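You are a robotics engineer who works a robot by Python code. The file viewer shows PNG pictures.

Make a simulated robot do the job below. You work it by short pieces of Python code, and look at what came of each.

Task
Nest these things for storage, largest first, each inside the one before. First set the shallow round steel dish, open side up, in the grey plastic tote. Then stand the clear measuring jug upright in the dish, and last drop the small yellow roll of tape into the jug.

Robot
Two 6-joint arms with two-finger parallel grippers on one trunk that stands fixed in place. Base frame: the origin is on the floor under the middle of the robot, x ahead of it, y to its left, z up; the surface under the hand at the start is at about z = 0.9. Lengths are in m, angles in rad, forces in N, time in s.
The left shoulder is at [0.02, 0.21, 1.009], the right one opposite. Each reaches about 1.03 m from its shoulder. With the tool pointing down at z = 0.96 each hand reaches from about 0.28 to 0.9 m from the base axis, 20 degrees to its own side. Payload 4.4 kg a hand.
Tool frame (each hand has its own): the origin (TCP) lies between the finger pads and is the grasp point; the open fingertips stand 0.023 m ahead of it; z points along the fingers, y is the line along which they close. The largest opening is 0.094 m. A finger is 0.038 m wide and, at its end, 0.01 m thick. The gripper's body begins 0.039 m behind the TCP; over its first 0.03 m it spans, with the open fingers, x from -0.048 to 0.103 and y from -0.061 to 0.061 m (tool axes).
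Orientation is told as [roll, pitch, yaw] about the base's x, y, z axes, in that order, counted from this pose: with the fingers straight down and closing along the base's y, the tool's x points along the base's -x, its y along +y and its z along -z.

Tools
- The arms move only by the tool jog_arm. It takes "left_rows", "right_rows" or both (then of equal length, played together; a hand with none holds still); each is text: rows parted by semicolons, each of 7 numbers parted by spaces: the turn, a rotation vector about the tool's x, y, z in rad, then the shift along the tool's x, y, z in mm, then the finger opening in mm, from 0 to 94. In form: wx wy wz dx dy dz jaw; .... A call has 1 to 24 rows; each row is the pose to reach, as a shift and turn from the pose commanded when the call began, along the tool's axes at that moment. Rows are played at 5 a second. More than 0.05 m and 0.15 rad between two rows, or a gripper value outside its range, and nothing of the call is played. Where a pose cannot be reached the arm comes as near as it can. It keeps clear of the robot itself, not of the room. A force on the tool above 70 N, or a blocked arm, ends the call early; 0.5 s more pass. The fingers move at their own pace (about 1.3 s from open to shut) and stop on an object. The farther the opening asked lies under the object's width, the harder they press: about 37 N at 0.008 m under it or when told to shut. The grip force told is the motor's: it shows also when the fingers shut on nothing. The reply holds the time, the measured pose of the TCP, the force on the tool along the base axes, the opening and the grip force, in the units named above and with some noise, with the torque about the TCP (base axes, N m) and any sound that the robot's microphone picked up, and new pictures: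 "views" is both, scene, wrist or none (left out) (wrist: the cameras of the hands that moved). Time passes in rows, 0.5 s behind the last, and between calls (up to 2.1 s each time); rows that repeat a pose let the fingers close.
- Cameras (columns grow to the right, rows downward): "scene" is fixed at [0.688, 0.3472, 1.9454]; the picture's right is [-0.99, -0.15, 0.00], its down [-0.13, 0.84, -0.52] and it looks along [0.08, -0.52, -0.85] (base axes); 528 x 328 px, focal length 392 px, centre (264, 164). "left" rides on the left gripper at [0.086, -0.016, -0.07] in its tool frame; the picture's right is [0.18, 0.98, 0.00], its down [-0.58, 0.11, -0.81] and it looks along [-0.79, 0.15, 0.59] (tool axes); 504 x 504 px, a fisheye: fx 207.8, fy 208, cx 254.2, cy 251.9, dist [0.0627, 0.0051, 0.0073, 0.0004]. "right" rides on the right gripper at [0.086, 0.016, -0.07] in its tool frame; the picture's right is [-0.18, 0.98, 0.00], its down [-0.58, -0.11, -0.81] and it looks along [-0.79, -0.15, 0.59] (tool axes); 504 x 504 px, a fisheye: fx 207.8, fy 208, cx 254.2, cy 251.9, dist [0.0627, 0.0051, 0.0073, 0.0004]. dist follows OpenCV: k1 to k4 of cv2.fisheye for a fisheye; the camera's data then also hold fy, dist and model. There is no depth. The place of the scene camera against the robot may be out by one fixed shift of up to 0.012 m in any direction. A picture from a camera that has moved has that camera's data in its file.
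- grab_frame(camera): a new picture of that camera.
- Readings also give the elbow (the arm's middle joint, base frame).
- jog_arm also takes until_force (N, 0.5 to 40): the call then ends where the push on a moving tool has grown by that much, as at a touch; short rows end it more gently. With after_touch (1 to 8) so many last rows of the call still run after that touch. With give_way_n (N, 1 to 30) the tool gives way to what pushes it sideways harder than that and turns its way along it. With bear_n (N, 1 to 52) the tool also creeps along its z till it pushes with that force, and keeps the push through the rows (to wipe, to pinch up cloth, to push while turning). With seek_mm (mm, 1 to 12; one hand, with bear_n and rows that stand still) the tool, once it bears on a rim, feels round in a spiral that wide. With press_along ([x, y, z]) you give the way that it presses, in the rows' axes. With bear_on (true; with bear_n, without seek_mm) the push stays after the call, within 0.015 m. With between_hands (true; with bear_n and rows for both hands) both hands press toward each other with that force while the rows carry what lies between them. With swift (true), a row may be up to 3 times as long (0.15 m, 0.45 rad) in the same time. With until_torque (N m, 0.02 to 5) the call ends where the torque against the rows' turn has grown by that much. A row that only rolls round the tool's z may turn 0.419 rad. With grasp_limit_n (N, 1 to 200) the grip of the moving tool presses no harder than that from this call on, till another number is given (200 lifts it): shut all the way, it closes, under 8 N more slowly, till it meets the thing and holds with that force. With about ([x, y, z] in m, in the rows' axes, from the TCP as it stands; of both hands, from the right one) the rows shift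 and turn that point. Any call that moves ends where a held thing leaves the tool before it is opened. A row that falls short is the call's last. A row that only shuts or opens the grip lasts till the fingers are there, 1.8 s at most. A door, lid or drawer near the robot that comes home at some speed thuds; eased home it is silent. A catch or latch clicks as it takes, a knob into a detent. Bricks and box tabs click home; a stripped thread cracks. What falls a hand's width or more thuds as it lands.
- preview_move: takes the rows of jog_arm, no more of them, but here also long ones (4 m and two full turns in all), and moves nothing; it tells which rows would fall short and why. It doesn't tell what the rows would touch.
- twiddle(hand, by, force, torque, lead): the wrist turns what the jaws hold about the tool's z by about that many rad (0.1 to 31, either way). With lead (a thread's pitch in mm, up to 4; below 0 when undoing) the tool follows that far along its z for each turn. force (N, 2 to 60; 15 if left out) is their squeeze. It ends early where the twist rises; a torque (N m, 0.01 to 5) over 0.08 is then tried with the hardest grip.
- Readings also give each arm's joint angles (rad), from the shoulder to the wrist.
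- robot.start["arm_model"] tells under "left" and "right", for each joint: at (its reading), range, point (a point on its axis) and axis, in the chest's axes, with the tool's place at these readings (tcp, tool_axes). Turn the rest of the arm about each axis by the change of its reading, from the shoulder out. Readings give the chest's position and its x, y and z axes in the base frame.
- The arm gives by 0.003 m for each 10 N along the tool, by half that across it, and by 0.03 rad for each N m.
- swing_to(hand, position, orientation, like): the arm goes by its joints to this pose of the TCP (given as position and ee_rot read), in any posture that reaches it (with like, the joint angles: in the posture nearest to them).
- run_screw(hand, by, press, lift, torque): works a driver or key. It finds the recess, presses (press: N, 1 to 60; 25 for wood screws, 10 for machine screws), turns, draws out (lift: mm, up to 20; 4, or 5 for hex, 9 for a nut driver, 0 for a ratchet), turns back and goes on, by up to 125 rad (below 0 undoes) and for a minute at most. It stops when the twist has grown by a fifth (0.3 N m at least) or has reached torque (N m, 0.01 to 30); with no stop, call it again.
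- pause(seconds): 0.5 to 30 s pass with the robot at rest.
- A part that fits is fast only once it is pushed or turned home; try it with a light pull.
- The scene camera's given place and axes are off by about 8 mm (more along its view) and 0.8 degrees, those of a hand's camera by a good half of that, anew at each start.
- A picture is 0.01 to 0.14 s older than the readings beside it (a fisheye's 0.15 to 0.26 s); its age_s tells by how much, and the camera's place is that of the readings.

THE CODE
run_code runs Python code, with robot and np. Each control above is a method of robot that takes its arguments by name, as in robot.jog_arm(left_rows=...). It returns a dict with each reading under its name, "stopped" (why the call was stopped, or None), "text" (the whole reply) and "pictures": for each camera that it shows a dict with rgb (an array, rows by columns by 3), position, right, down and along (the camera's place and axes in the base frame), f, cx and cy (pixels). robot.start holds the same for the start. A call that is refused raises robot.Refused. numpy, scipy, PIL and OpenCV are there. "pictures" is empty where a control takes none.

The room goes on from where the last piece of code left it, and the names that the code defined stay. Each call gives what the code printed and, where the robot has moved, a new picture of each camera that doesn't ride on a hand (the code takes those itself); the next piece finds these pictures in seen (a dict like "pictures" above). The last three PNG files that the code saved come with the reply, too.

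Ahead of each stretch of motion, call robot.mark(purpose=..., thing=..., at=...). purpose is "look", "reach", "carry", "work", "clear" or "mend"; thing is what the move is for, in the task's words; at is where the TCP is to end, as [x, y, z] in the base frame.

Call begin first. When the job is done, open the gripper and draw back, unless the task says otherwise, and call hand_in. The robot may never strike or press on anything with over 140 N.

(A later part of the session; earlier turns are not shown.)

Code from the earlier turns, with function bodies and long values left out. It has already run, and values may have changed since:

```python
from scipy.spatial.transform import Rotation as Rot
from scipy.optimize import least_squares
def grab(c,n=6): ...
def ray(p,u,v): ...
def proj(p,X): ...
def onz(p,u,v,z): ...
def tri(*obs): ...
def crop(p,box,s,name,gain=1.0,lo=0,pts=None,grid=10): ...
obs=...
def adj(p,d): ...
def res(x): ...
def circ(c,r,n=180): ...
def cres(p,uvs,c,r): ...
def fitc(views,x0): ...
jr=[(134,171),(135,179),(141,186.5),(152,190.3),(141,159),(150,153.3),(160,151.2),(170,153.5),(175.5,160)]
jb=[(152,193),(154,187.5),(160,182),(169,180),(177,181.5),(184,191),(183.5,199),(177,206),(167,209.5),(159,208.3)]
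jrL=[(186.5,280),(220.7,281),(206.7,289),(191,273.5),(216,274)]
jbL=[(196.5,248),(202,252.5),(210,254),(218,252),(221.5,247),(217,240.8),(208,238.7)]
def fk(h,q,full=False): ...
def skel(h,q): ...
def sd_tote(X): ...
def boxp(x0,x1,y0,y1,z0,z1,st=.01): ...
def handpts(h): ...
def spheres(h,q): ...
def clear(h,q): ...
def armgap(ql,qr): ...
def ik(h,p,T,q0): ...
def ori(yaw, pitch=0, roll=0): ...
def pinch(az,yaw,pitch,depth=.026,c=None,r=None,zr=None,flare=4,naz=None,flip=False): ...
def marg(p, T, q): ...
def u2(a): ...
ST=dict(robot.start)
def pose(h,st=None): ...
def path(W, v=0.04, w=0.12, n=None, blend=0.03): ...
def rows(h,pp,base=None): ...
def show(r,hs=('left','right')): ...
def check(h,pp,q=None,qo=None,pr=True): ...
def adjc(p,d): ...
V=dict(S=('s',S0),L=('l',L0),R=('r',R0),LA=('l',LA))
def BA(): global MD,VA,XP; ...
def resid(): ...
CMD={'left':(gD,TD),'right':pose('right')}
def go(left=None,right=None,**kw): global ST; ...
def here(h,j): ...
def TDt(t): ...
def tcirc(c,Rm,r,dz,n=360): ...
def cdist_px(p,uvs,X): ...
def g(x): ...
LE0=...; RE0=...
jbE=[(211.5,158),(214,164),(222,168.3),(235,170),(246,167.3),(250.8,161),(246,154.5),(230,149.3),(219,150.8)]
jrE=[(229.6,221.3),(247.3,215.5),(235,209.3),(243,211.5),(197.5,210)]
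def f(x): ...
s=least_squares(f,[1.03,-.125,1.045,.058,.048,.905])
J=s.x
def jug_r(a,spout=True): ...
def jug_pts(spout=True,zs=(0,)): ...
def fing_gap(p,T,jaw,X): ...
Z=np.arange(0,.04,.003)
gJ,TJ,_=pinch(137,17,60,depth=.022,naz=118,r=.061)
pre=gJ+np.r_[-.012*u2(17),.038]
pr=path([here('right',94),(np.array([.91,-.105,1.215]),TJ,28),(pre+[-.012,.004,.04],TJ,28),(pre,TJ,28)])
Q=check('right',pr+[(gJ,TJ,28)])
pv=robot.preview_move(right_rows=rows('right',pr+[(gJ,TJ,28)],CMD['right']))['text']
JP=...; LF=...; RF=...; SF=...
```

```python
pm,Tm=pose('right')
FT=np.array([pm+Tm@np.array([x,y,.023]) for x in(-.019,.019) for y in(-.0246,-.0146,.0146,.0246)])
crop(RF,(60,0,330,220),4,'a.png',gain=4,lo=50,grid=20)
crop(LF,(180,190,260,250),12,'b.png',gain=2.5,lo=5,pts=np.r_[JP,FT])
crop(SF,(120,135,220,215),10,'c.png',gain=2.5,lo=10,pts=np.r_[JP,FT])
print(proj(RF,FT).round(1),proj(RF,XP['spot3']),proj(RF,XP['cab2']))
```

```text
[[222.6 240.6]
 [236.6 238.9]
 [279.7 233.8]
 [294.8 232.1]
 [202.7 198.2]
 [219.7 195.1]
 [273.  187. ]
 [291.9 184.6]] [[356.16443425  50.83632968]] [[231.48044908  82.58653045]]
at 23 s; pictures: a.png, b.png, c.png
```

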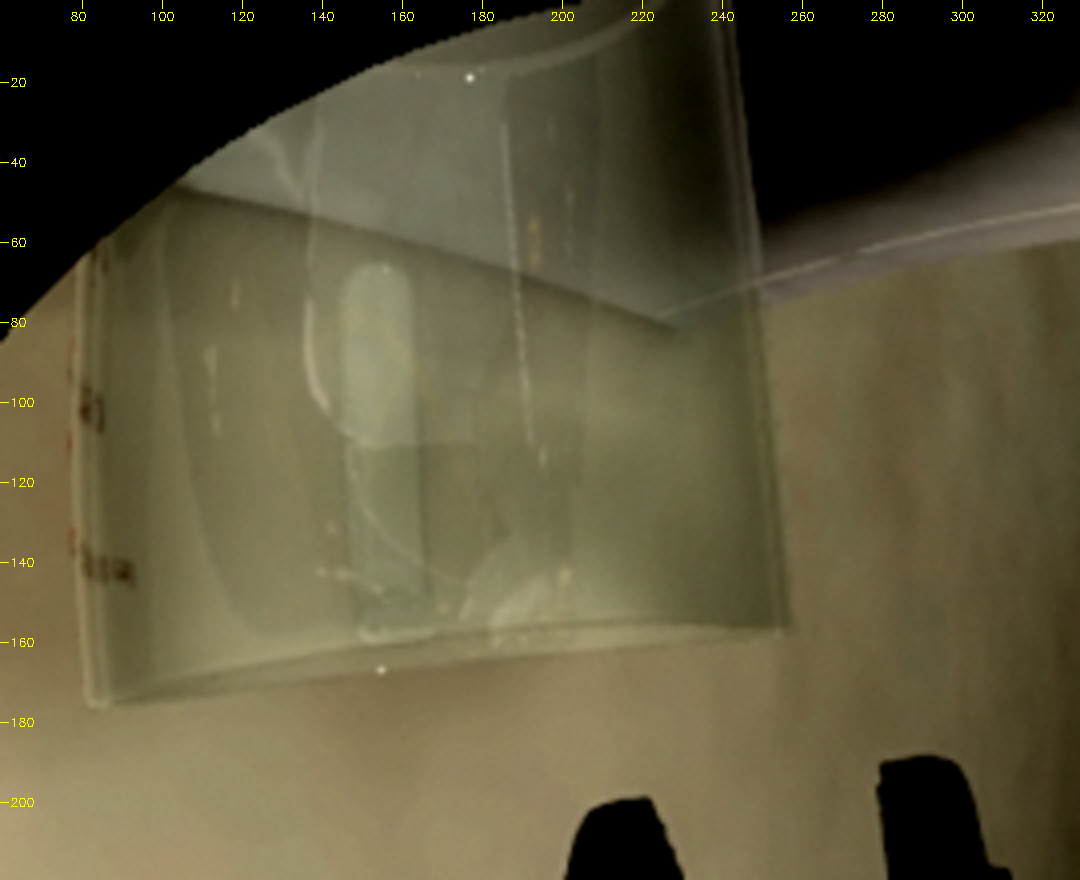

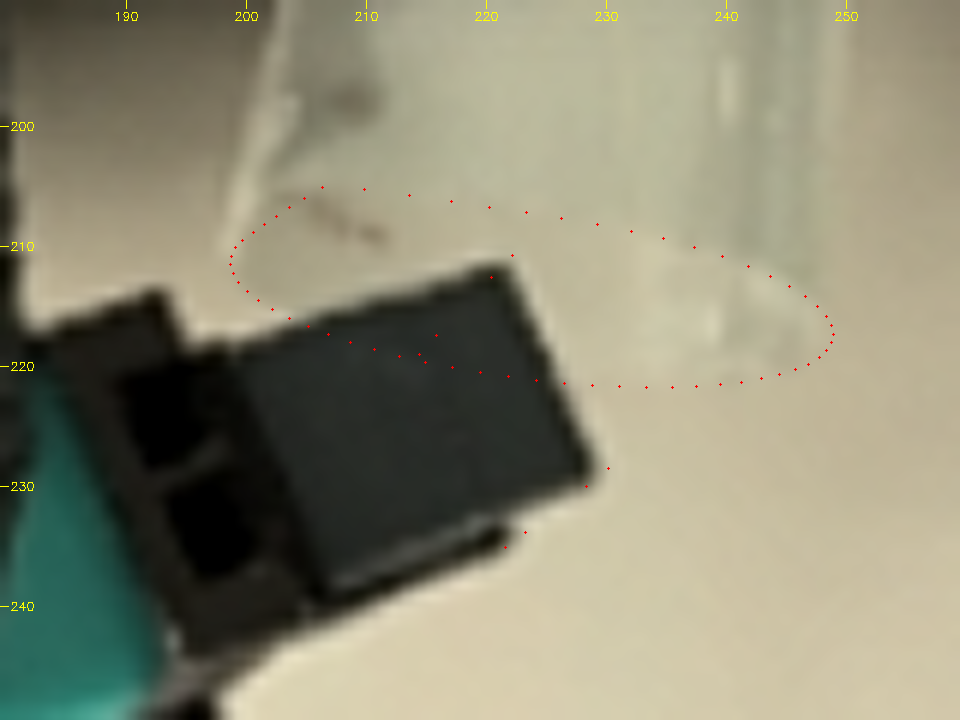

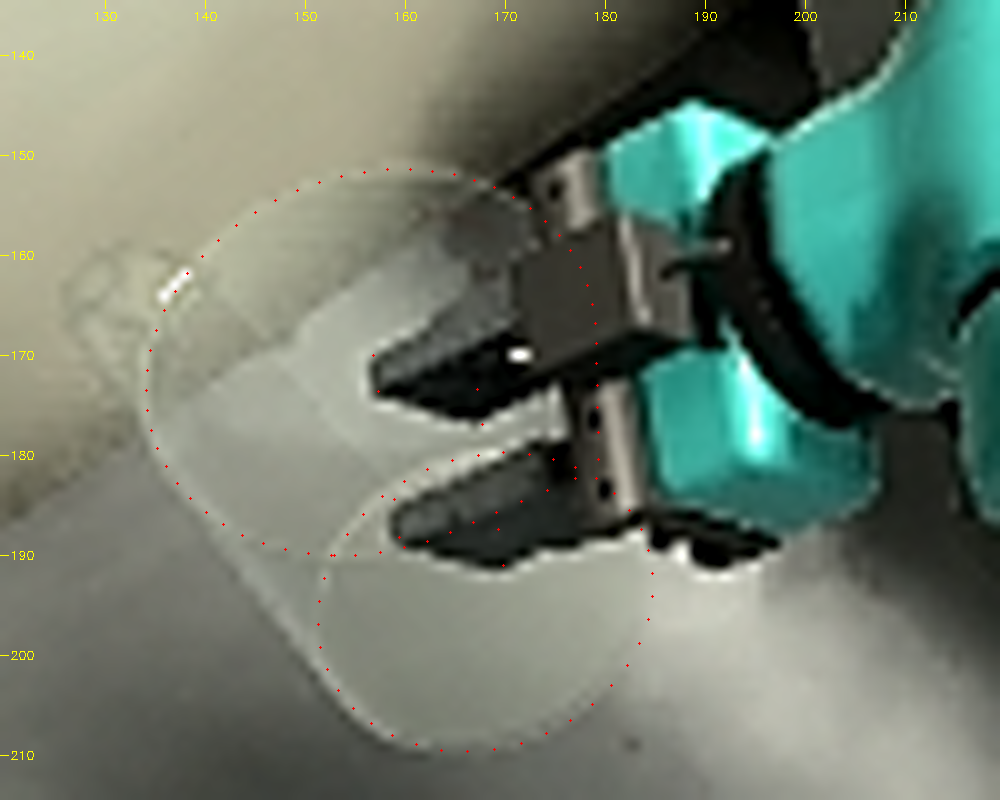

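```python
J[1]-=.0015
CMD['right']=pose('right')
for dy in(0,-.003,-.005,-.007,-.009):
    p=gJ+[.002,0,-.002]+TJ[:,1]*[1,1,0]*dy;q,e=ik('right',p,TJ,ST['right_joint angles'])
    print(dy,p.round(4),[fing_gap(p,TJ,.029,jug_pts(sp,Z)) for sp in(True,False)],round(marg(p,TJ,q),4),np.round(clear('right',q),3))
g2=gJ+[.002,0,-.002]+TJ[:,1]*[1,1,0]*-.0065
pr=path([here('right',29),(g2+[-.002,0,.022],TJ,29),(g2,TJ,29)],v=.006,blend=.01)
pv=robot.preview_move(right_rows=rows('right',pr,CMD['right']))['text'];print(pv,len(pr))
if 'every row' in pv:
    robot.mark(purpose='reach',thing='clear measuring jug',at=g2.round(3).tolist())
    r=go(right=pr,until_force=4)
    def look():
        global LF,RF,SF
        LF=adjc(grab('left',10),MD['l']);RF=adjc(grab('right',10),MD['r']);SF=adjc(grab('scene',10),MD['s'])
    look();JP=np.r_[jug_pts()[::3],circ([J[0],J[1],J[5]],J[4],40)]
    crop(RF,(0,0,504,504),2,'a.png',gain=2,grid=20,pts=JP)
    crop(LF,(160,130,280,250),8,'b.png',gain=2.5,lo=10,pts=JP)
    crop(SF,(120,135,220,215),10,'c.png',gain=2.5,lo=10,pts=JP)
```

```text
0 [ 0.9927 -0.0805  1.0507] [array([12.3,  0.7, 15.9]), array([12.3, -3.4, 15.9])] 0.0078 [0.033 0.053]
-0.003 [ 0.9938 -0.0833  1.0507] [array([ 9.3,  0.9, 15.7]), array([ 9.3, -3. , 15.7])] 0.0068 [0.031 0.051]
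-0.005 [ 0.9945 -0.0852  1.0507] [array([ 7.3,  1.1, 15.6]), array([ 7.3, -2.4, 15.6])] 0.0062 [0.03 0.05]
-0.007 [ 0.9952 -0.087   1.0507] [array([ 5.4,  1.3, 15.5]), array([ 5.4, -1.8, 15.5])] 0.0056 [0.029 0.049]
-0.009 [ 0.9959 -0.0888  1.0507] [array([ 3.4,  1.2, 15.3]), array([ 3.4, -1.3, 15.3])] 0.0049 [0.029 0.047]
every row is in reach 10
t 25.9 stopped None
right {'position': [0.9936, -0.0851, 1.0489], 'ee_rot': [-0.273, -1.028, 0.607], 'force': [1.0, 0.7, -0.9], 'ft_torque': [-0.01, 0.02, 0.0], 'opening': 0.0293, 'grasp_force': 0.1, 'joint angles': [-0.223, 1.258, 0.0, 0.511, -0.305, 0.408, -0.204], 'elbow': [0.465, -0.1476, 1.143]}
right joints allow a turn about the tool's z of: [3.142, -2.793]
at 26 s; pictures: scene, a.png, b.png, c.png
```

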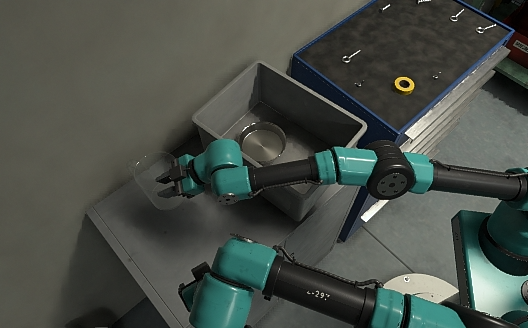

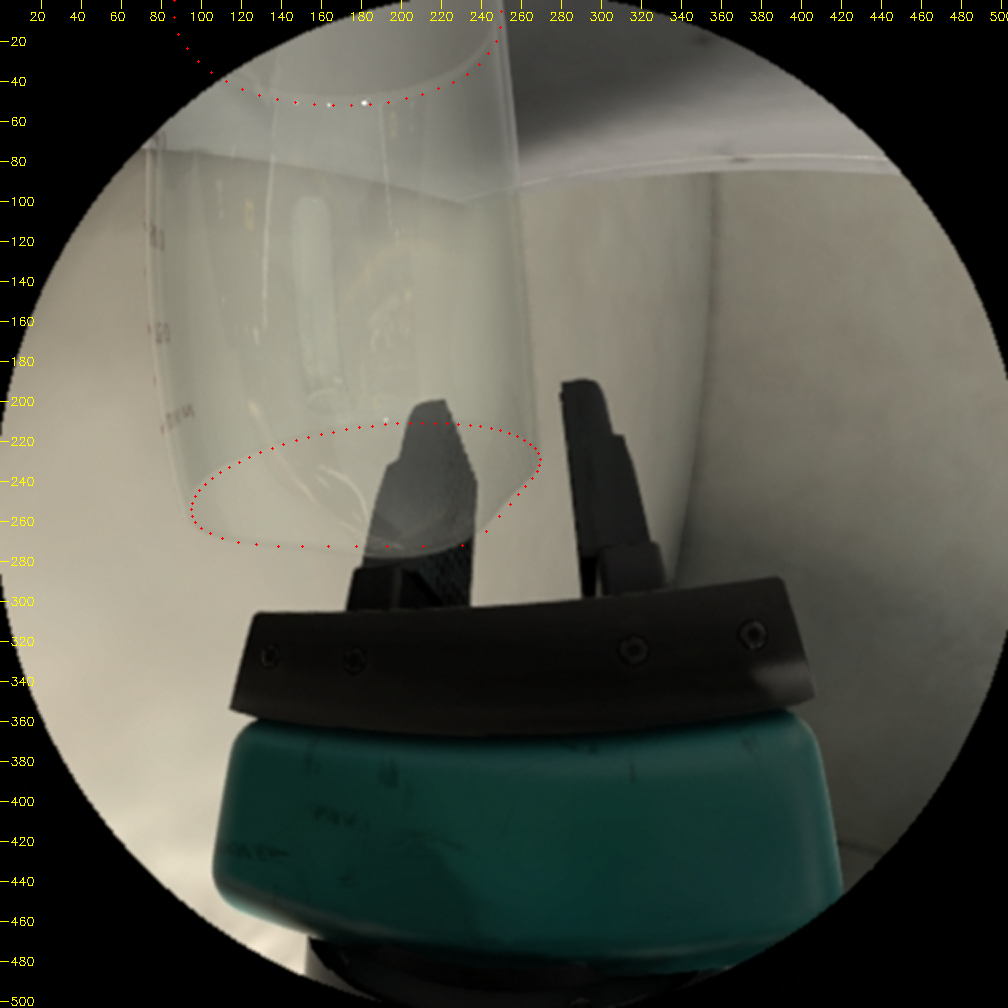

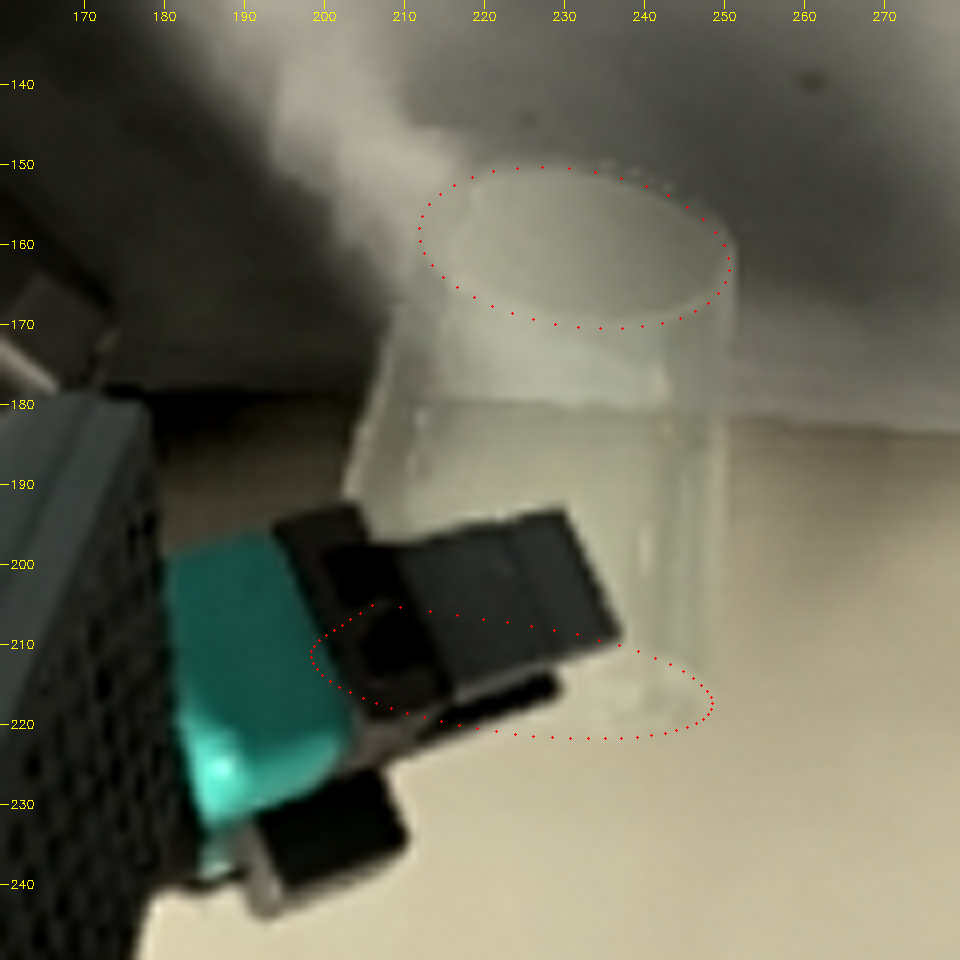

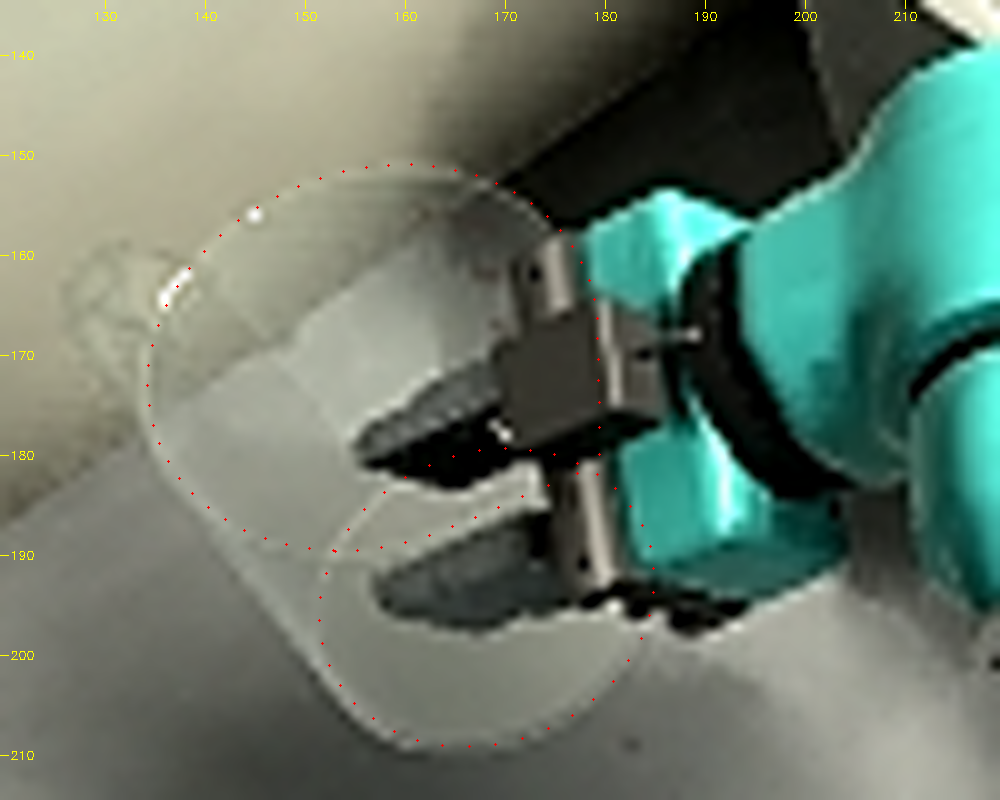

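```python
p0,Tc=CMD['right']
r=go(right=[(p0+[0,0,.0005*i],Tc,j) for i,j in enumerate([23,17,11,5],1)]+[(p0+[0,0,.002],Tc,0)])
look()
crop(RF,(0,0,504,504),2,'a.png',gain=2,grid=20,pts=JP)
crop(LF,(160,130,280,250),8,'b.png',gain=2.5,lo=10,pts=JP)
crop(SF,(120,135,220,215),10,'c.png',gain=2.5,lo=10,pts=JP)
```

```text
t 27.6 stopped None
right {'position': [0.9936, -0.0852, 1.0506], 'ee_rot': [-0.263, -1.026, 0.601], 'force': [0.2, -1.4, 0.3], 'ft_torque': [0.14, 0.04, -0.01], 'opening': 0.0041, 'grasp_force': 37.0, 'joint angles': [-0.223, 1.258, 0.0, 0.503, -0.297, 0.421, -0.209], 'elbow': [0.465, -0.1476, 1.143]}
right joints allow a turn about the tool's z of: [3.142, -2.793]
at 28 s; pictures: scene, a.png, b.png, c.png
```

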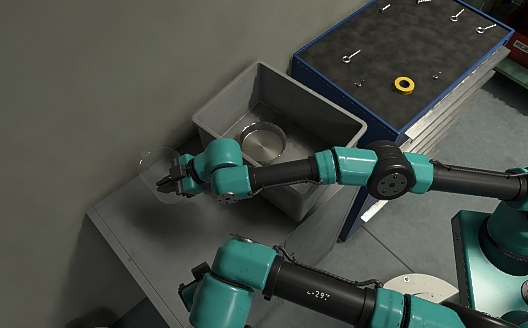

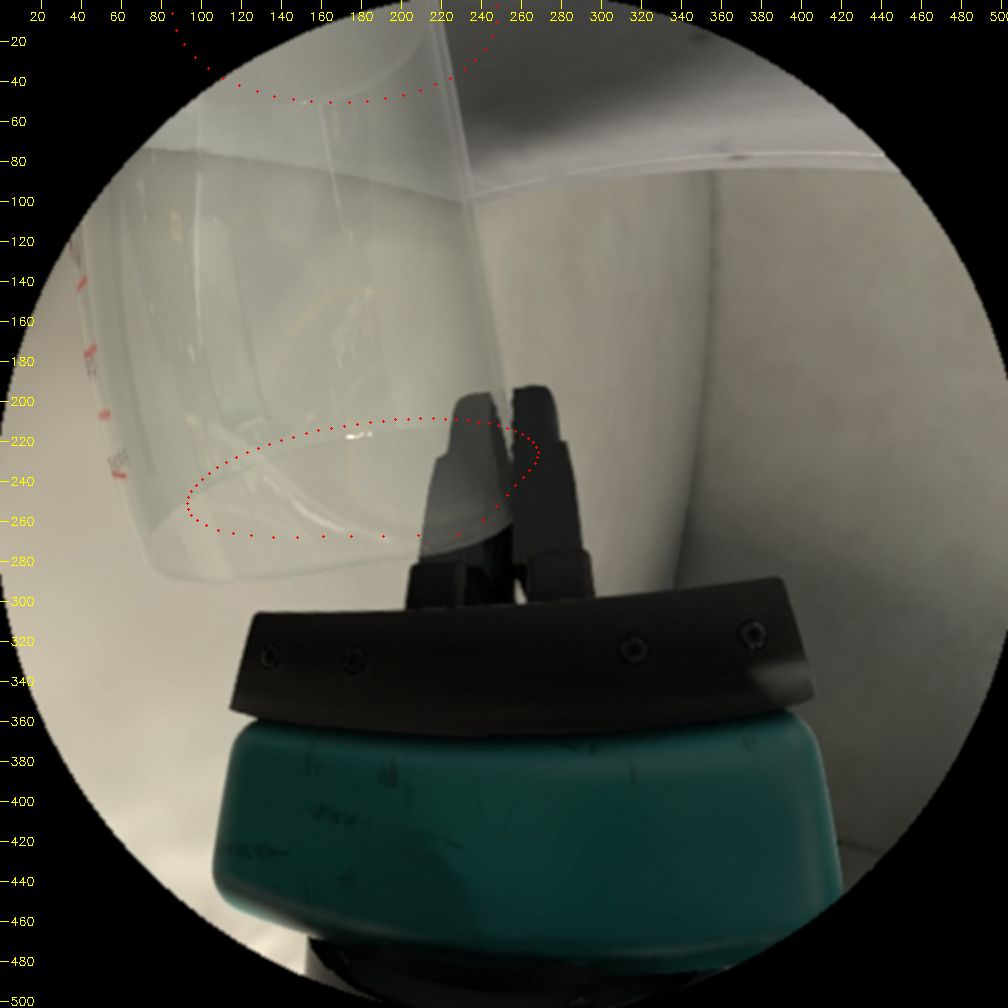

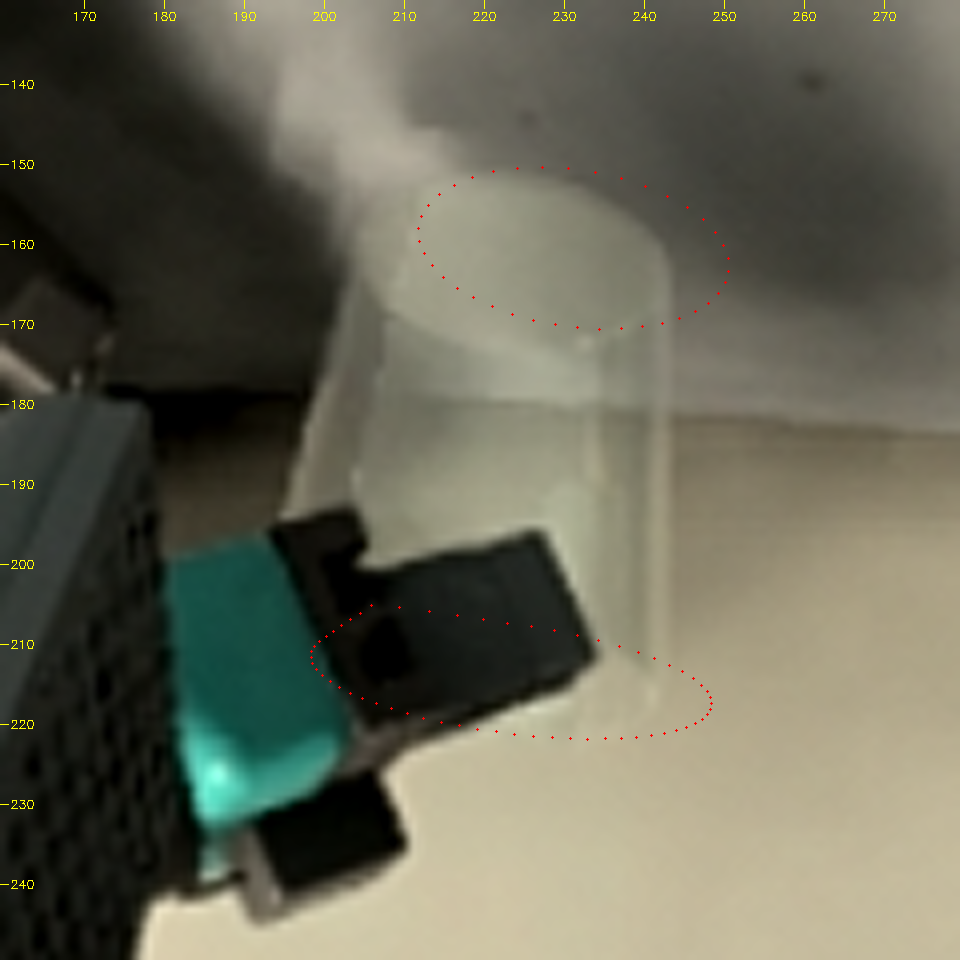

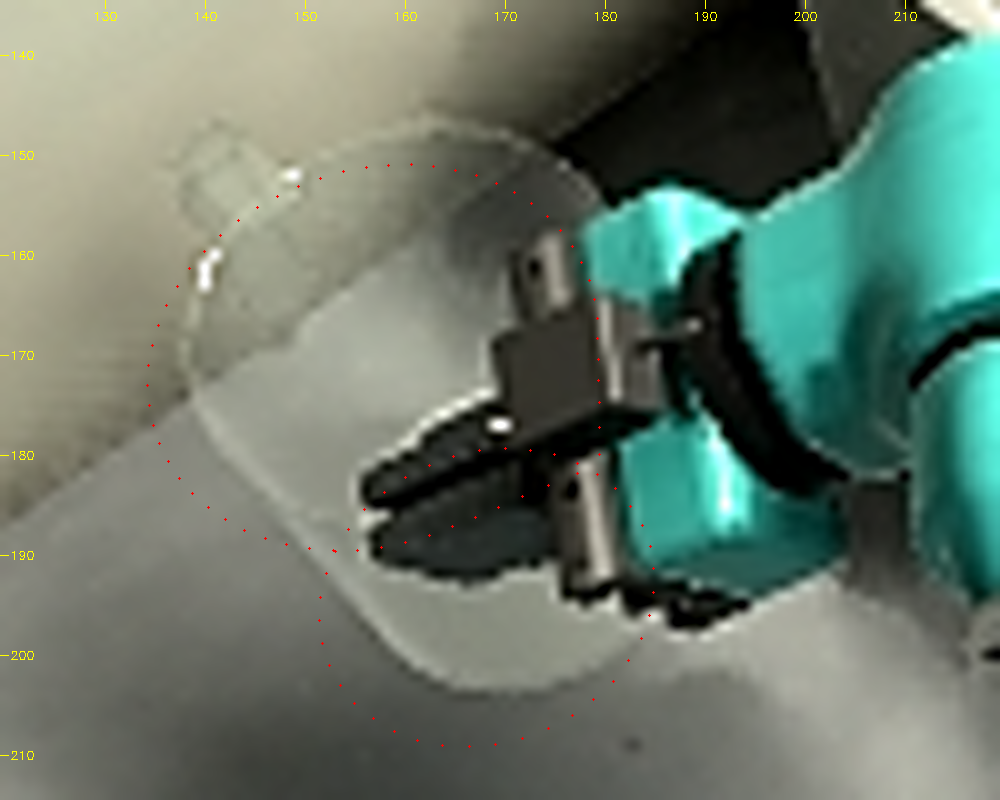

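```python
p0,Tc=CMD['right'];DT=np.array([.7855,-.3225])
robot.mark(purpose='carry',thing='clear measuring jug',at=[.745,-.277,1.07])
r=go(right=path([here('right',0),(p0+[-.012,.006,.04],Tc,0)],v=.018))
look()
crop(RF,(0,0,330,330),3,'a.png',gain=3,lo=30,grid=20)
crop(LF,(160,140,280,260),8,'b.png',gain=3,lo=20)
crop(SF,(120,130,220,215),10,'c.png',gain=3,lo=20)
```

```text
t 28.9 stopped None
right {'position': [0.9837, -0.0794, 1.0903], 'ee_rot': [-0.263, -1.03, 0.601], 'force': [-0.3, -0.4, -1.8], 'ft_torque': [0.11, 0.1, 0.0], 'opening': 0.0041, 'grasp_force': 36.7, 'joint angles': [-0.248, 1.194, 0.0, 0.559, -0.335, 0.438, -0.162], 'elbow': [0.455, -0.1519, 1.1734]}
right joints allow a turn about the tool's z of: [3.142, -2.793]
at 29 s; pictures: scene, a.png, b.png, c.png
```

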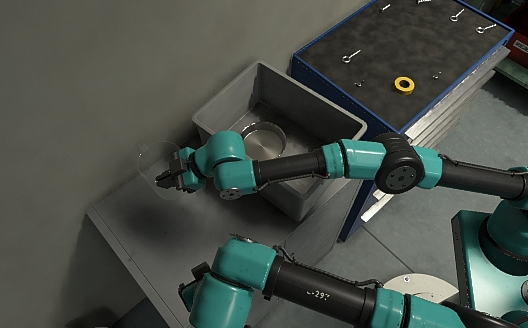

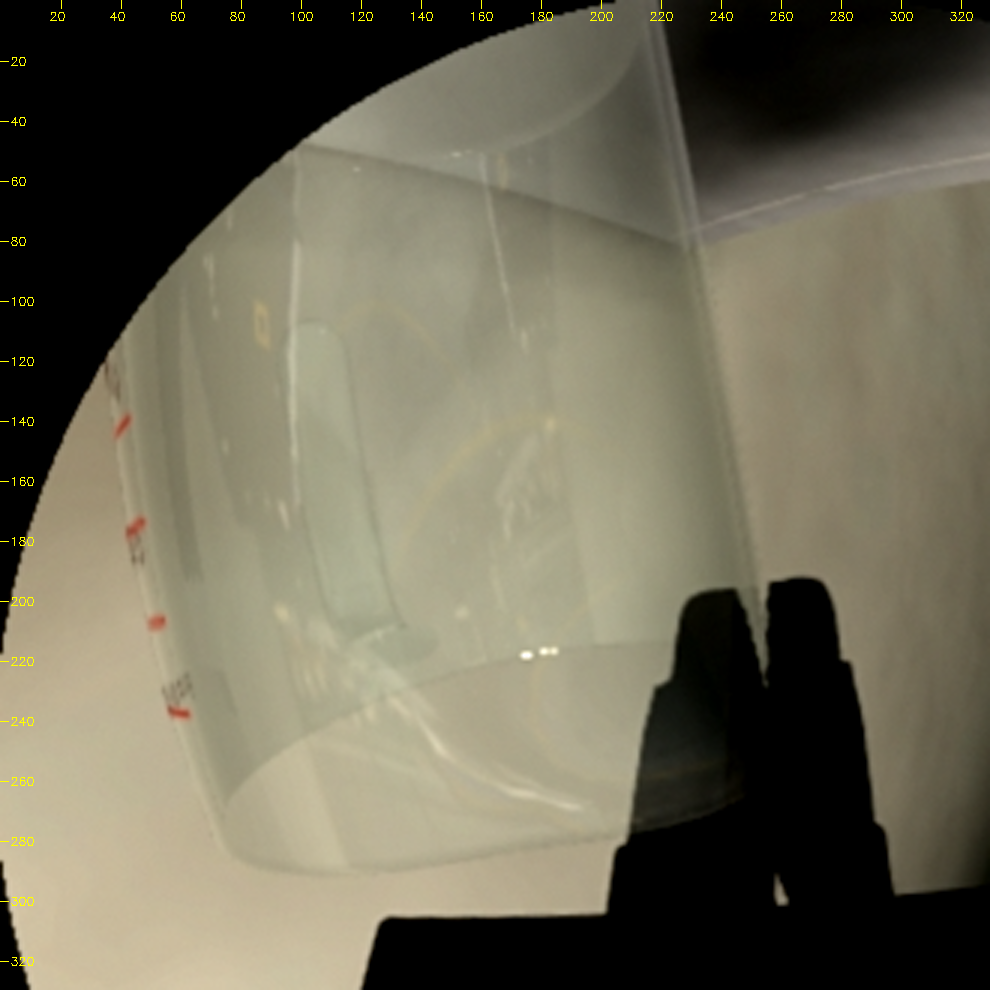

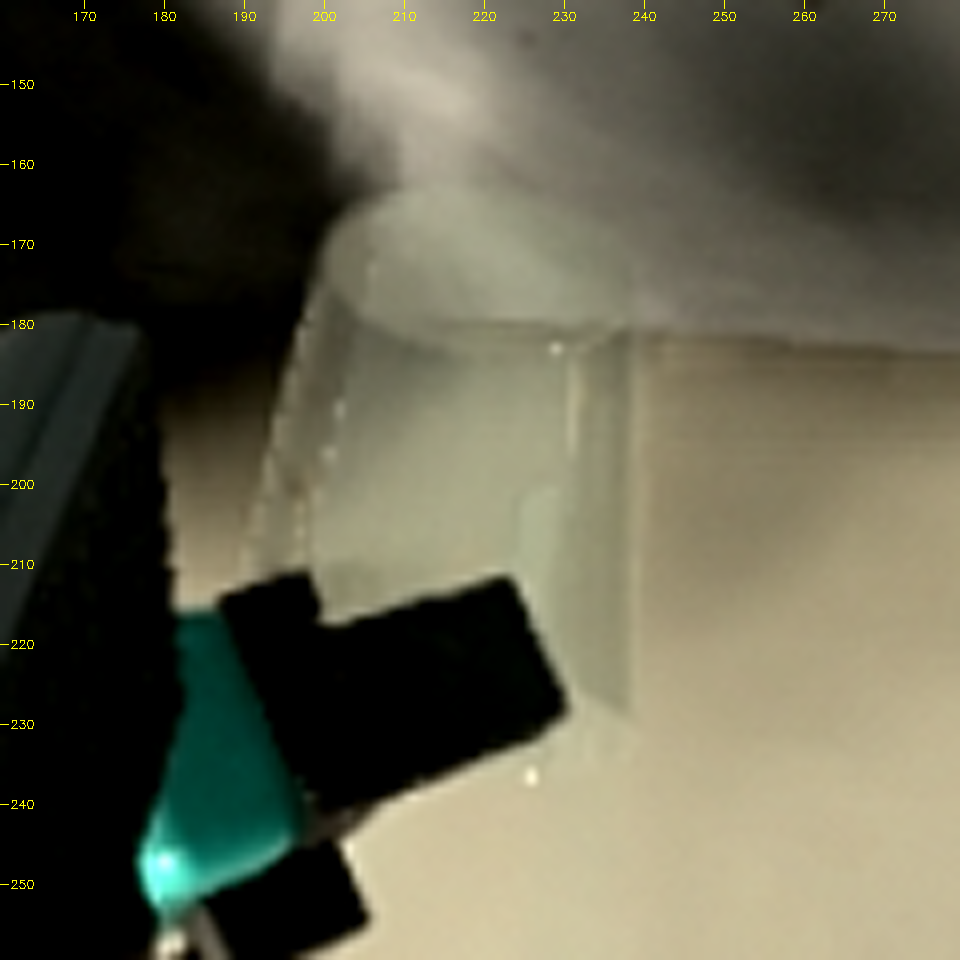

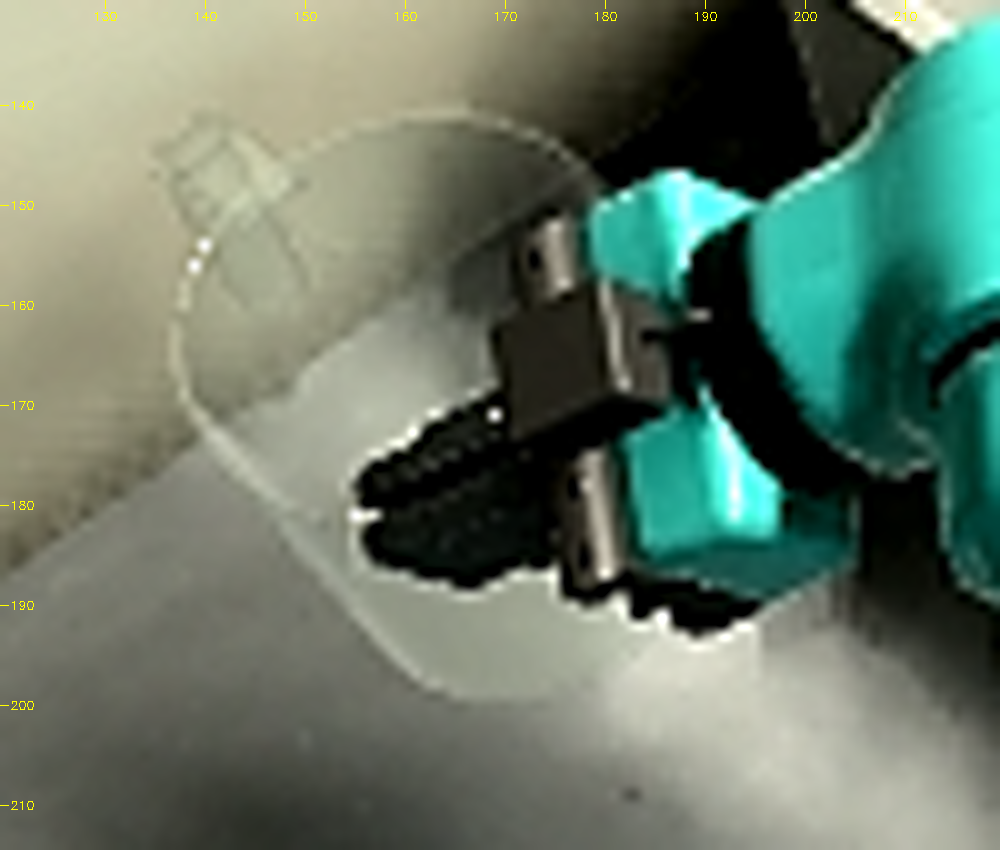

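```python
H=J[2]-J[5]
rS=[(137,165),(139,156),(148,146),(156,142),(165,140.7),(173,143),(178.5,148),(139,171.5),(145,178),(153,181)]
bS=[(160,197),(164,199.3),(170,200),(177,198.3),(183,195)]
bL=[(199.8,171),(203,166),(210,162.8),(217,162),(207,179.5),(216,182.8),(229,183.3),(236,180.5),(239,175)]
rL=[(225.8,236.5),(238.7,230),(233,226.5),(237,234.5)]
rR=[(74,270),(85,255),(100,245),(140,228),(175,217.7),(200,214),(220,213.3),(80,286.5),(105,291.5)]
bR=[(152,51.5),(180,46),(200,34),(213,16)]
def g(x):
    Rm=Rot.from_rotvec([x[3],x[4],0]).as_matrix();t=tcirc(x[:3],Rm,J[3],0);b=tcirc(x[:3],Rm,J[4],-H)
    return np.r_[cdist_px(SF,rS,t),cdist_px(SF,bS,b),cdist_px(LF,rL,t),cdist_px(LF,bL,b),.3*cdist_px(RF,rR,t),.3*cdist_px(RF,bR,b)]
s=least_squares(g,[1.015,-.13,1.087,0,0],loss='soft_l1');print(s.x.round(4),s.fun.round(1))
Rm=Rot.from_rotvec([s.x[3],s.x[4],0]).as_matrix();pm,Tm=pose('right')
TJl=Rm.T@Tm;offJ=Rm.T@(s.x[:3]-pm);print('tilt',np.degrees(s.x[3:]),'off',offJ)
hd=onz(SF,138,143.5,s.x[2]-.008)-s.x[:3];print('handle',hd)
JB=np.concatenate([circ([0,0,-d],J[3]+.001-.068*d,36) for d in np.linspace(0,.147,8)]+[np.r_[hd[:2]*1.06,-d][None] for d in np.linspace(0,.11,8)])
JBt=(JB+offJ)@TJl
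def rz(d): return Rot.from_euler('z',d,degrees=True).as_matrix()
CMD['right']=pose('right')
for dy in(5,9,13,17):
    TF=rz(dy)@TJl;pF=np.r_[DT,.920+.147]-rz(dy)@offJ
    q,e=ik('right',pF,TF,[-.1,.9,0,1.2,.8,.3,-1.2]);print(dy,pF.round(4),q.round(2),np.round(clear('right',q),3),sd_tote(JBt@TF.T+pF).min().round(3))
dy=11;TF=rz(dy)@TJl;pF=np.r_[DT,.920+.147]-rz(dy)@offJ
pr=path([here('right',0),(np.array([.905,-.07,1.262]),rz(2)@TJl,0),(np.r_[pF[:2],1.262],TF,0),(pF+[0,0,.05],TF,0)],v=.032,blend=.04)
print(len(pr));Q=check('right',pr+[(pF,TF,0)]);print([round(sd_tote(JBt@T.T+p).min()*1000) for p,T,j in pr])
print(robot.preview_move(right_rows=rows('right',pr+[(pF,TF,0)],CMD['right']))['text'])
```

```text
[ 1.0163 -0.128   1.09   -0.0665 -0.0116] [ 1.1  0.8  0.3  0.5  0.6 -0.1 -1.3  0.6  0.  -0.6  0.8  0.7 -0.  -0.8
 -0.8 -0.8  1.   1.4 -0.6 -0.2  0.5  1.2  1.6 -0.9 -0.5 -0.2 -0.5 -0.5
 -0.5  0.   0.4  0.7  0.4  0.3  0.4 -1.8 -1.5  0.5  0.9  0.4 -0.6]
tilt [-3.81187059 -0.66662647] off [ 0.03258299 -0.04846928 -0.00392483]
handle [ 0.0794126  -0.04907864 -0.008     ]
5 [ 0.7488 -0.2771  1.0709] [ 0.06  0.54  0.    1.53  1.03  0.25 -1.65] [0.029 0.038] 0.026
9 [ 0.7457 -0.2797  1.0709] [ 0.08  0.54  0.    1.52  1.01  0.34 -1.67] [0.025 0.029] 0.027
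13 [ 0.7428 -0.2826  1.0709] [ 0.09  0.55  0.    1.5   0.99  0.42 -1.69] [0.022 0.021] 0.028
17 [ 0.7402 -0.2857  1.0709] [ 0.11  0.55  0.    1.48  0.97  0.5  -1.71] [0.021 0.014] 0.03
21
[ 0.98  -0.079  1.097] [-0.25  1.17  0.6  -0.35  0.42 -0.15] e0 tote [69. 48.] arms 141
[ 0.971 -0.078  1.119] [-0.26  1.12  0.66 -0.35  0.41 -0.13] e0 tote [87. 45.] arms 138
[ 0.958 -0.076  1.147] [-0.28  1.06  0.72 -0.36  0.42 -0.11] e0 tote [107.  44.] arms 139
[ 0.945 -0.075  1.176] [-0.29  1.01  0.75 -0.35  0.44 -0.1 ] e0 tote [128.  58.] arms 145
[ 0.932 -0.073  1.204] [-0.31  0.96  0.78 -0.34  0.46 -0.1 ] e0 tote [151.  77.] arms 146
[ 0.918 -0.072  1.232] [-0.33  0.92  0.79 -0.32  0.49 -0.1 ] e0 tote [175.  97.] arms 142
[ 0.904 -0.076  1.254] [-0.33  0.87  0.82 -0.31  0.5  -0.11] e0 tote [193. 111.] arms 148
[ 0.887 -0.095  1.261] [-0.32  0.8   0.92 -0.27  0.47 -0.15] e0 tote [196. 111.] arms 170
[ 0.868 -0.119  1.262] [-0.3   0.73  1.02 -0.2   0.44 -0.23] e0 tote [195. 107.] arms 200
[ 0.849 -0.144  1.262] [-0.27  0.67  1.1  -0.12  0.43 -0.33] e0 tote [196. 107.] arms 229
[ 0.83  -0.169  1.262] [-0.24  0.61  1.17 -0.02  0.42 -0.44] e0 tote [201. 114.] arms 252
[ 0.811 -0.194  1.262] [-0.21  0.56  1.22  0.07  0.43 -0.56] e0 tote [211. 129.] arms 276
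[ 0.792 -0.219  1.262] [-0.17  0.51  1.26  0.17  0.45 -0.68] e0 tote [223. 150.] arms 301
[ 0.773 -0.244  1.262] [-0.13  0.46  1.29  0.26  0.48 -0.79] e0 tote [223. 153.] arms 328
[ 0.755 -0.267  1.26 ] [-0.09  0.42  1.33  0.34  0.51 -0.89] e0 tote [210. 136.] arms 353
[ 0.746 -0.279  1.244] [-0.06  0.41  1.36  0.42  0.51 -0.99] e0 tote [190. 114.] arms 369
[ 0.744 -0.281  1.215] [-0.04  0.42  1.4   0.5   0.47 -1.08] e0 tote [162.  88.] arms 374
[ 0.744 -0.281  1.184] [-0.01  0.44  1.44  0.59  0.44 -1.19] e0 tote [133.  62.] arms 372
[ 0.744 -0.281  1.152] [ 0.01  0.46  1.47  0.69  0.41 -1.31] e0 tote [103.  38.] arms 372
[ 0.744 -0.281  1.129] [ 0.03  0.48  1.48  0.78  0.39 -1.41] e0 tote [80. 31.] arms 374
[ 0.744 -0.281  1.121] [ 0.04  0.49  1.49  0.81  0.39 -1.45] e0 tote [72. 31.] arms 375
[ 0.744 -0.281  1.071] [ 0.09  0.54  1.51  1.    0.38 -1.68] e0 tote [23. 25.] arms 385
[87, 84, 80, 76, 73, 70, 64, 47, 30, 29, 29, 29, 29, 40, 62, 60, 40, 35, 33, 31, 31]
every row is in reach
at 29 s; pictures: scene
```

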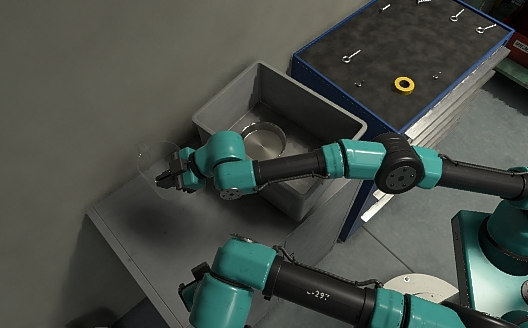

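```python
dy=5;TF=rz(dy)@TJl;pF=np.r_[DT,.920+.147]-rz(dy)@offJ
pr=path([here('right',0),(np.array([.905,-.07,1.265]),rz(1)@TJl,0),(np.r_[pF[:2],1.265],TF,0),(pF+[0,0,.045],TF,0)],v=.032,blend=.04)
Q=check('right',pr,pr=False);print(len(pr),min(min(clear('right',q)) for q in Q),Q[:,5].min(),min(sd_tote(JBt@T.T+p).min() for p,T,j in pr))
pv=robot.preview_move(right_rows=rows('right',pr+[(pF,TF,0)],CMD['right']))['text'];print(pv)
if 'every row' in pv:
    robot.mark(purpose='carry',thing='clear measuring jug',at=pF.round(3).tolist())
    r=go(right=pr);look()
    pm,Tm=pose('right');Rj=Tm@TJl.T;cj=pm+Rj@offJ;print('jug rim',cj,'base',cj-Rj[:,2]*.147)
    PP=np.r_[tcirc(cj,Rj,J[3],0,60),tcirc(cj,Rj,J[4],-H,40),circ([*DT,.948],.0757,90),circ([*DT,.920],.0636,60)]
    crop(RF,(0,0,400,330),3,'a.png',gain=2.2,lo=10,grid=20,pts=PP)
    crop(SF,(210,70,330,180),9,'b.png',gain=2.2,lo=10,pts=PP)
    crop(SF,(210,70,330,180),9,'c.png',gain=2.2,lo=10)
```

```text
21 0.04220954999525315 0.25619648733511236 0.02899042637477564
every row is in reach
t 33.5 stopped None
right {'position': [0.7465, -0.2763, 1.1163], 'ee_rot': [-0.143, -1.048, 0.582], 'force': [1.0, 0.9, -1.6], 'ft_torque': [0.1, 0.08, -0.02], 'opening': 0.0041, 'grasp_force': 36.9, 'joint angles': [0.007, 0.487, 0.0, 1.529, 0.735, 0.253, -1.321], 'elbow': [0.2756, -0.3475, 1.3778]}
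right joints allow a turn about the tool's z of: [4.363, -1.571]
jug rim [ 0.78304776 -0.32186265  1.11247468] base [ 0.7824119  -0.32269405  0.9654784 ]
at 34 s; pictures: scene, a.png, b.png, c.png
```

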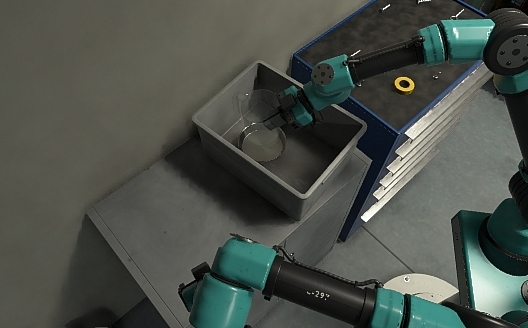

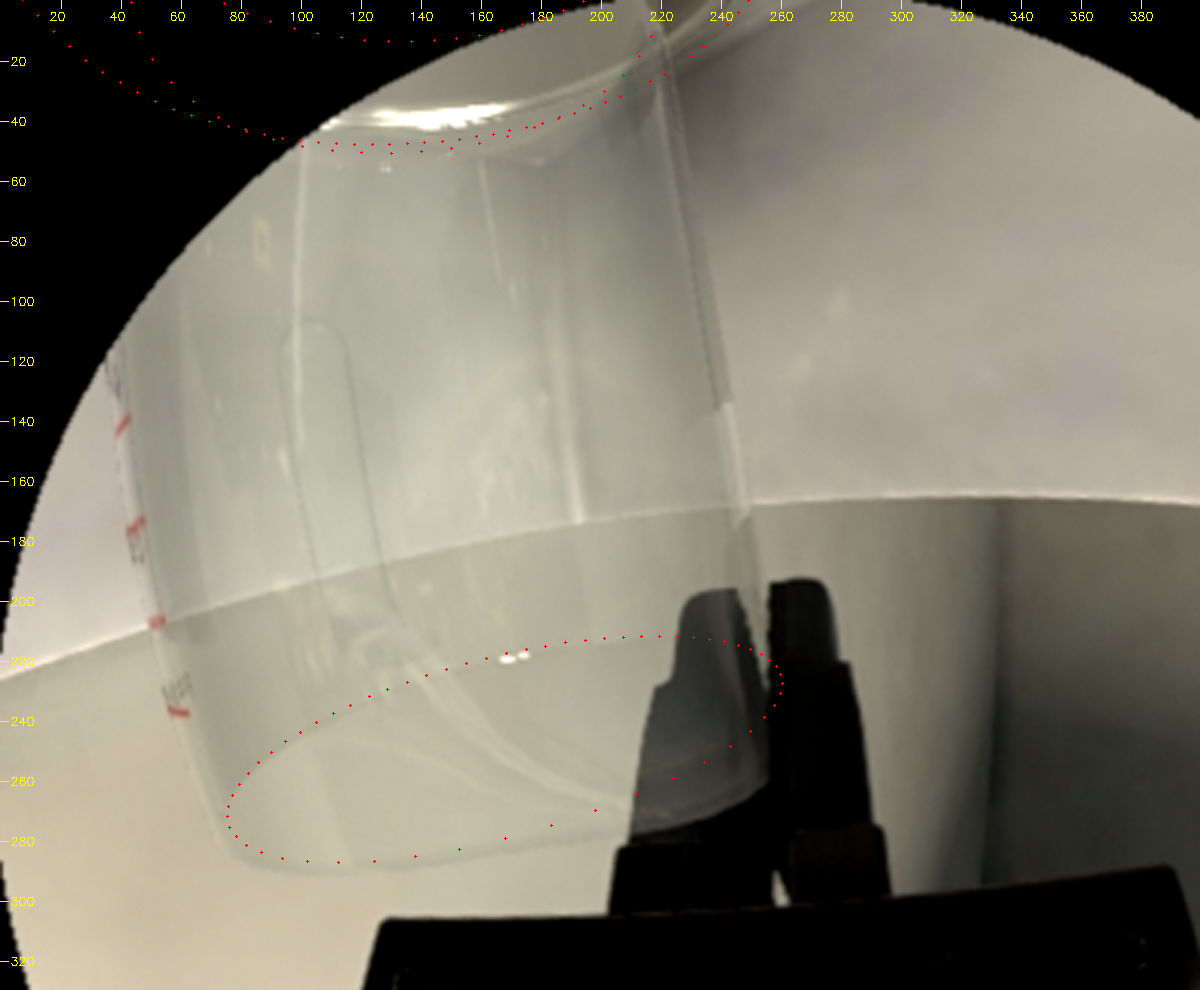

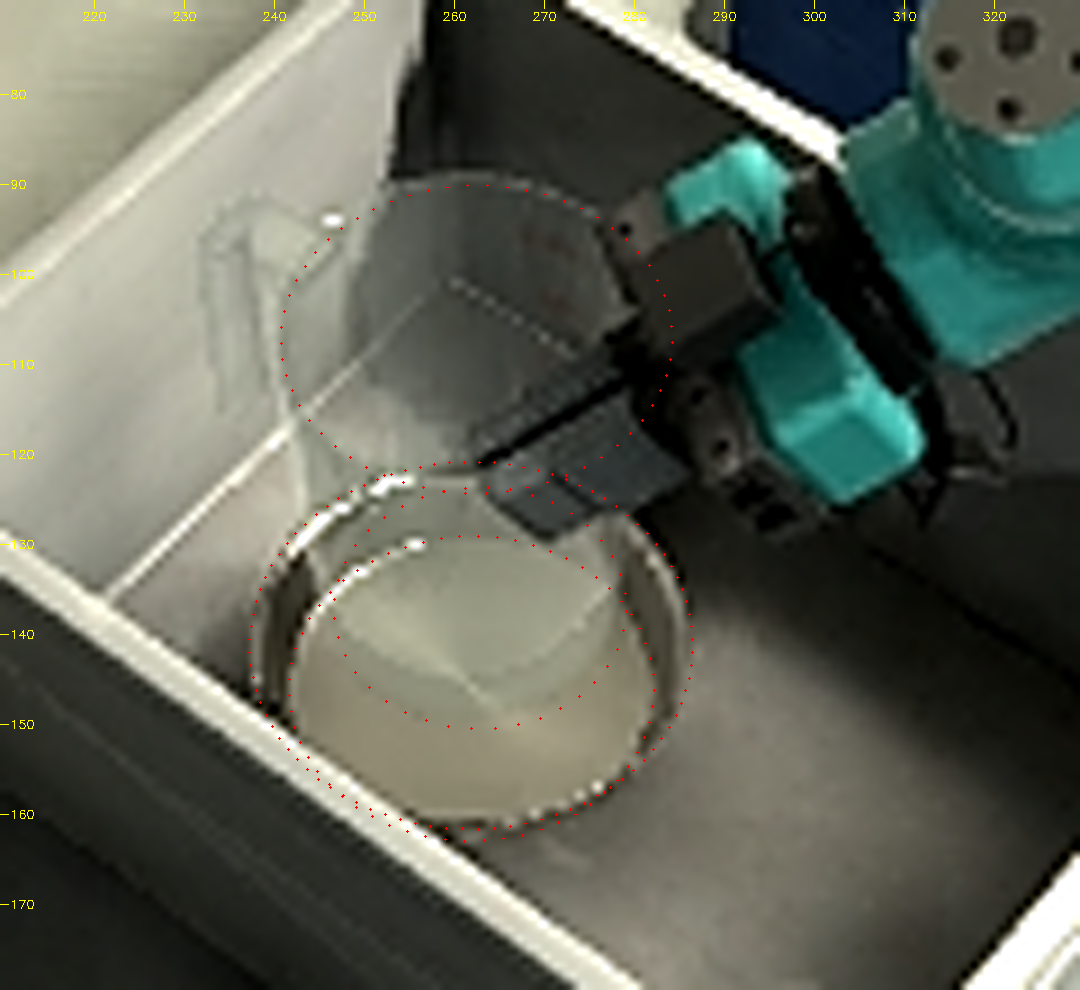

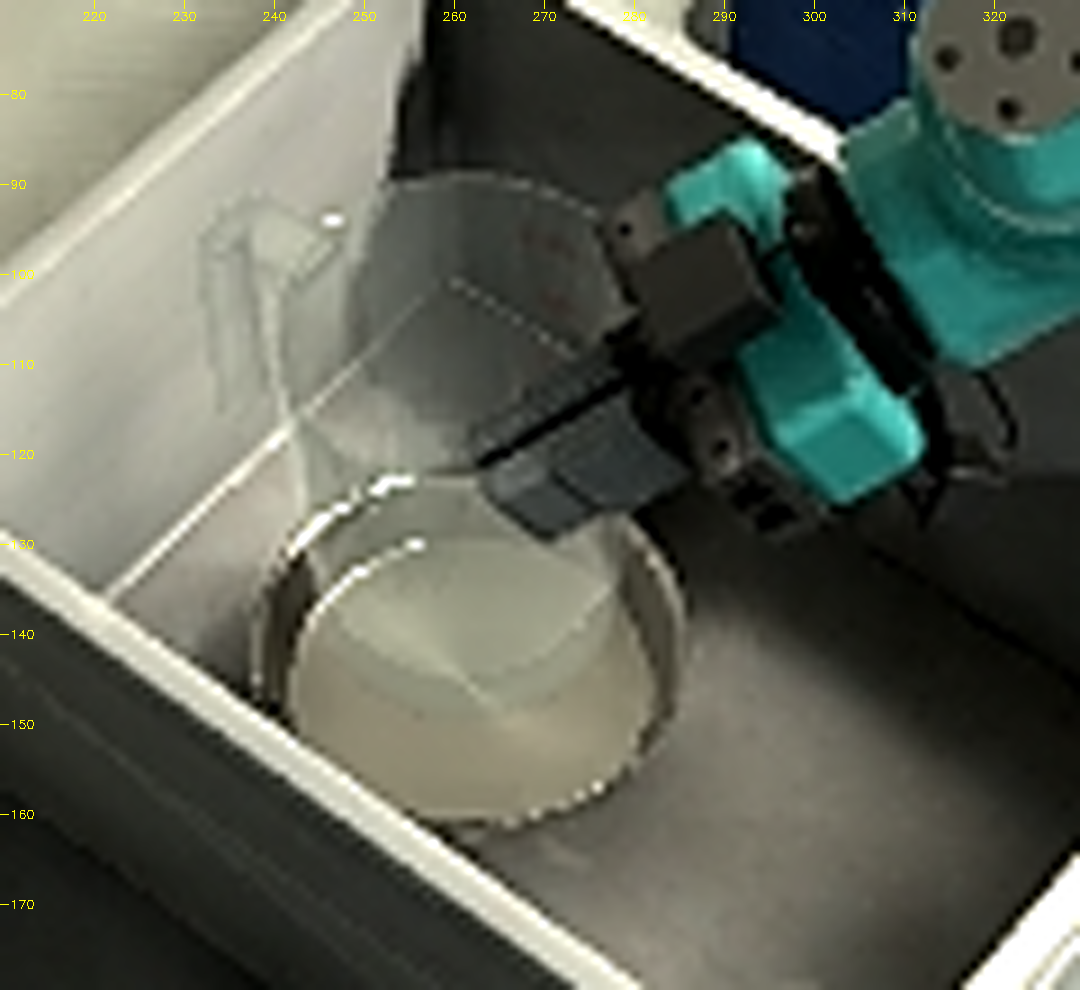

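```python
p0,Tc=CMD['right']
robot.mark(purpose='carry',thing='clear measuring jug',at=[.746,-.276,1.068])
zs=[.004,.009,.014,.019,.024,.029,.034,.038,.041,.044,.046,.048,.050,.052,.054,.056]
r=go(right=[(p0+[0,.001*min(1,z/.02),-z],Tc,0) for z in zs],until_force=2.5);look()
crop(RF,(0,0,400,330),3,'a.png',gain=2.2,lo=10,grid=20)
crop(SF,(210,70,330,180),9,'c.png',gain=2.2,lo=10)
```

```text
t 36.9 stopped stopped in row 14 (right hand): the force on the tool changed by as much as was asked; the commanded pose now lies on the row's line, as far along as the tool got
right {'position': [0.7469, -0.2766, 1.0686], 'ee_rot': [-0.145, -1.048, 0.583], 'force': [0.3, 1.0, 0.5], 'ft_torque': [0.05, 0.07, -0.01], 'opening': 0.0041, 'grasp_force': 37.0, 'joint angles': [0.058, 0.539, 0.0, 1.539, 1.018, 0.248, -1.635], 'elbow': [0.2955, -0.3566, 1.3592]}
right joints allow a turn about the tool's z of: [4.712, -1.396]
stopped in row 14 (right hand): the force on the tool changed by as much as was asked; the commanded pose now lies on the row's line, as far along as the tool got
at 37 s; pictures: scene, a.png, c.png
```

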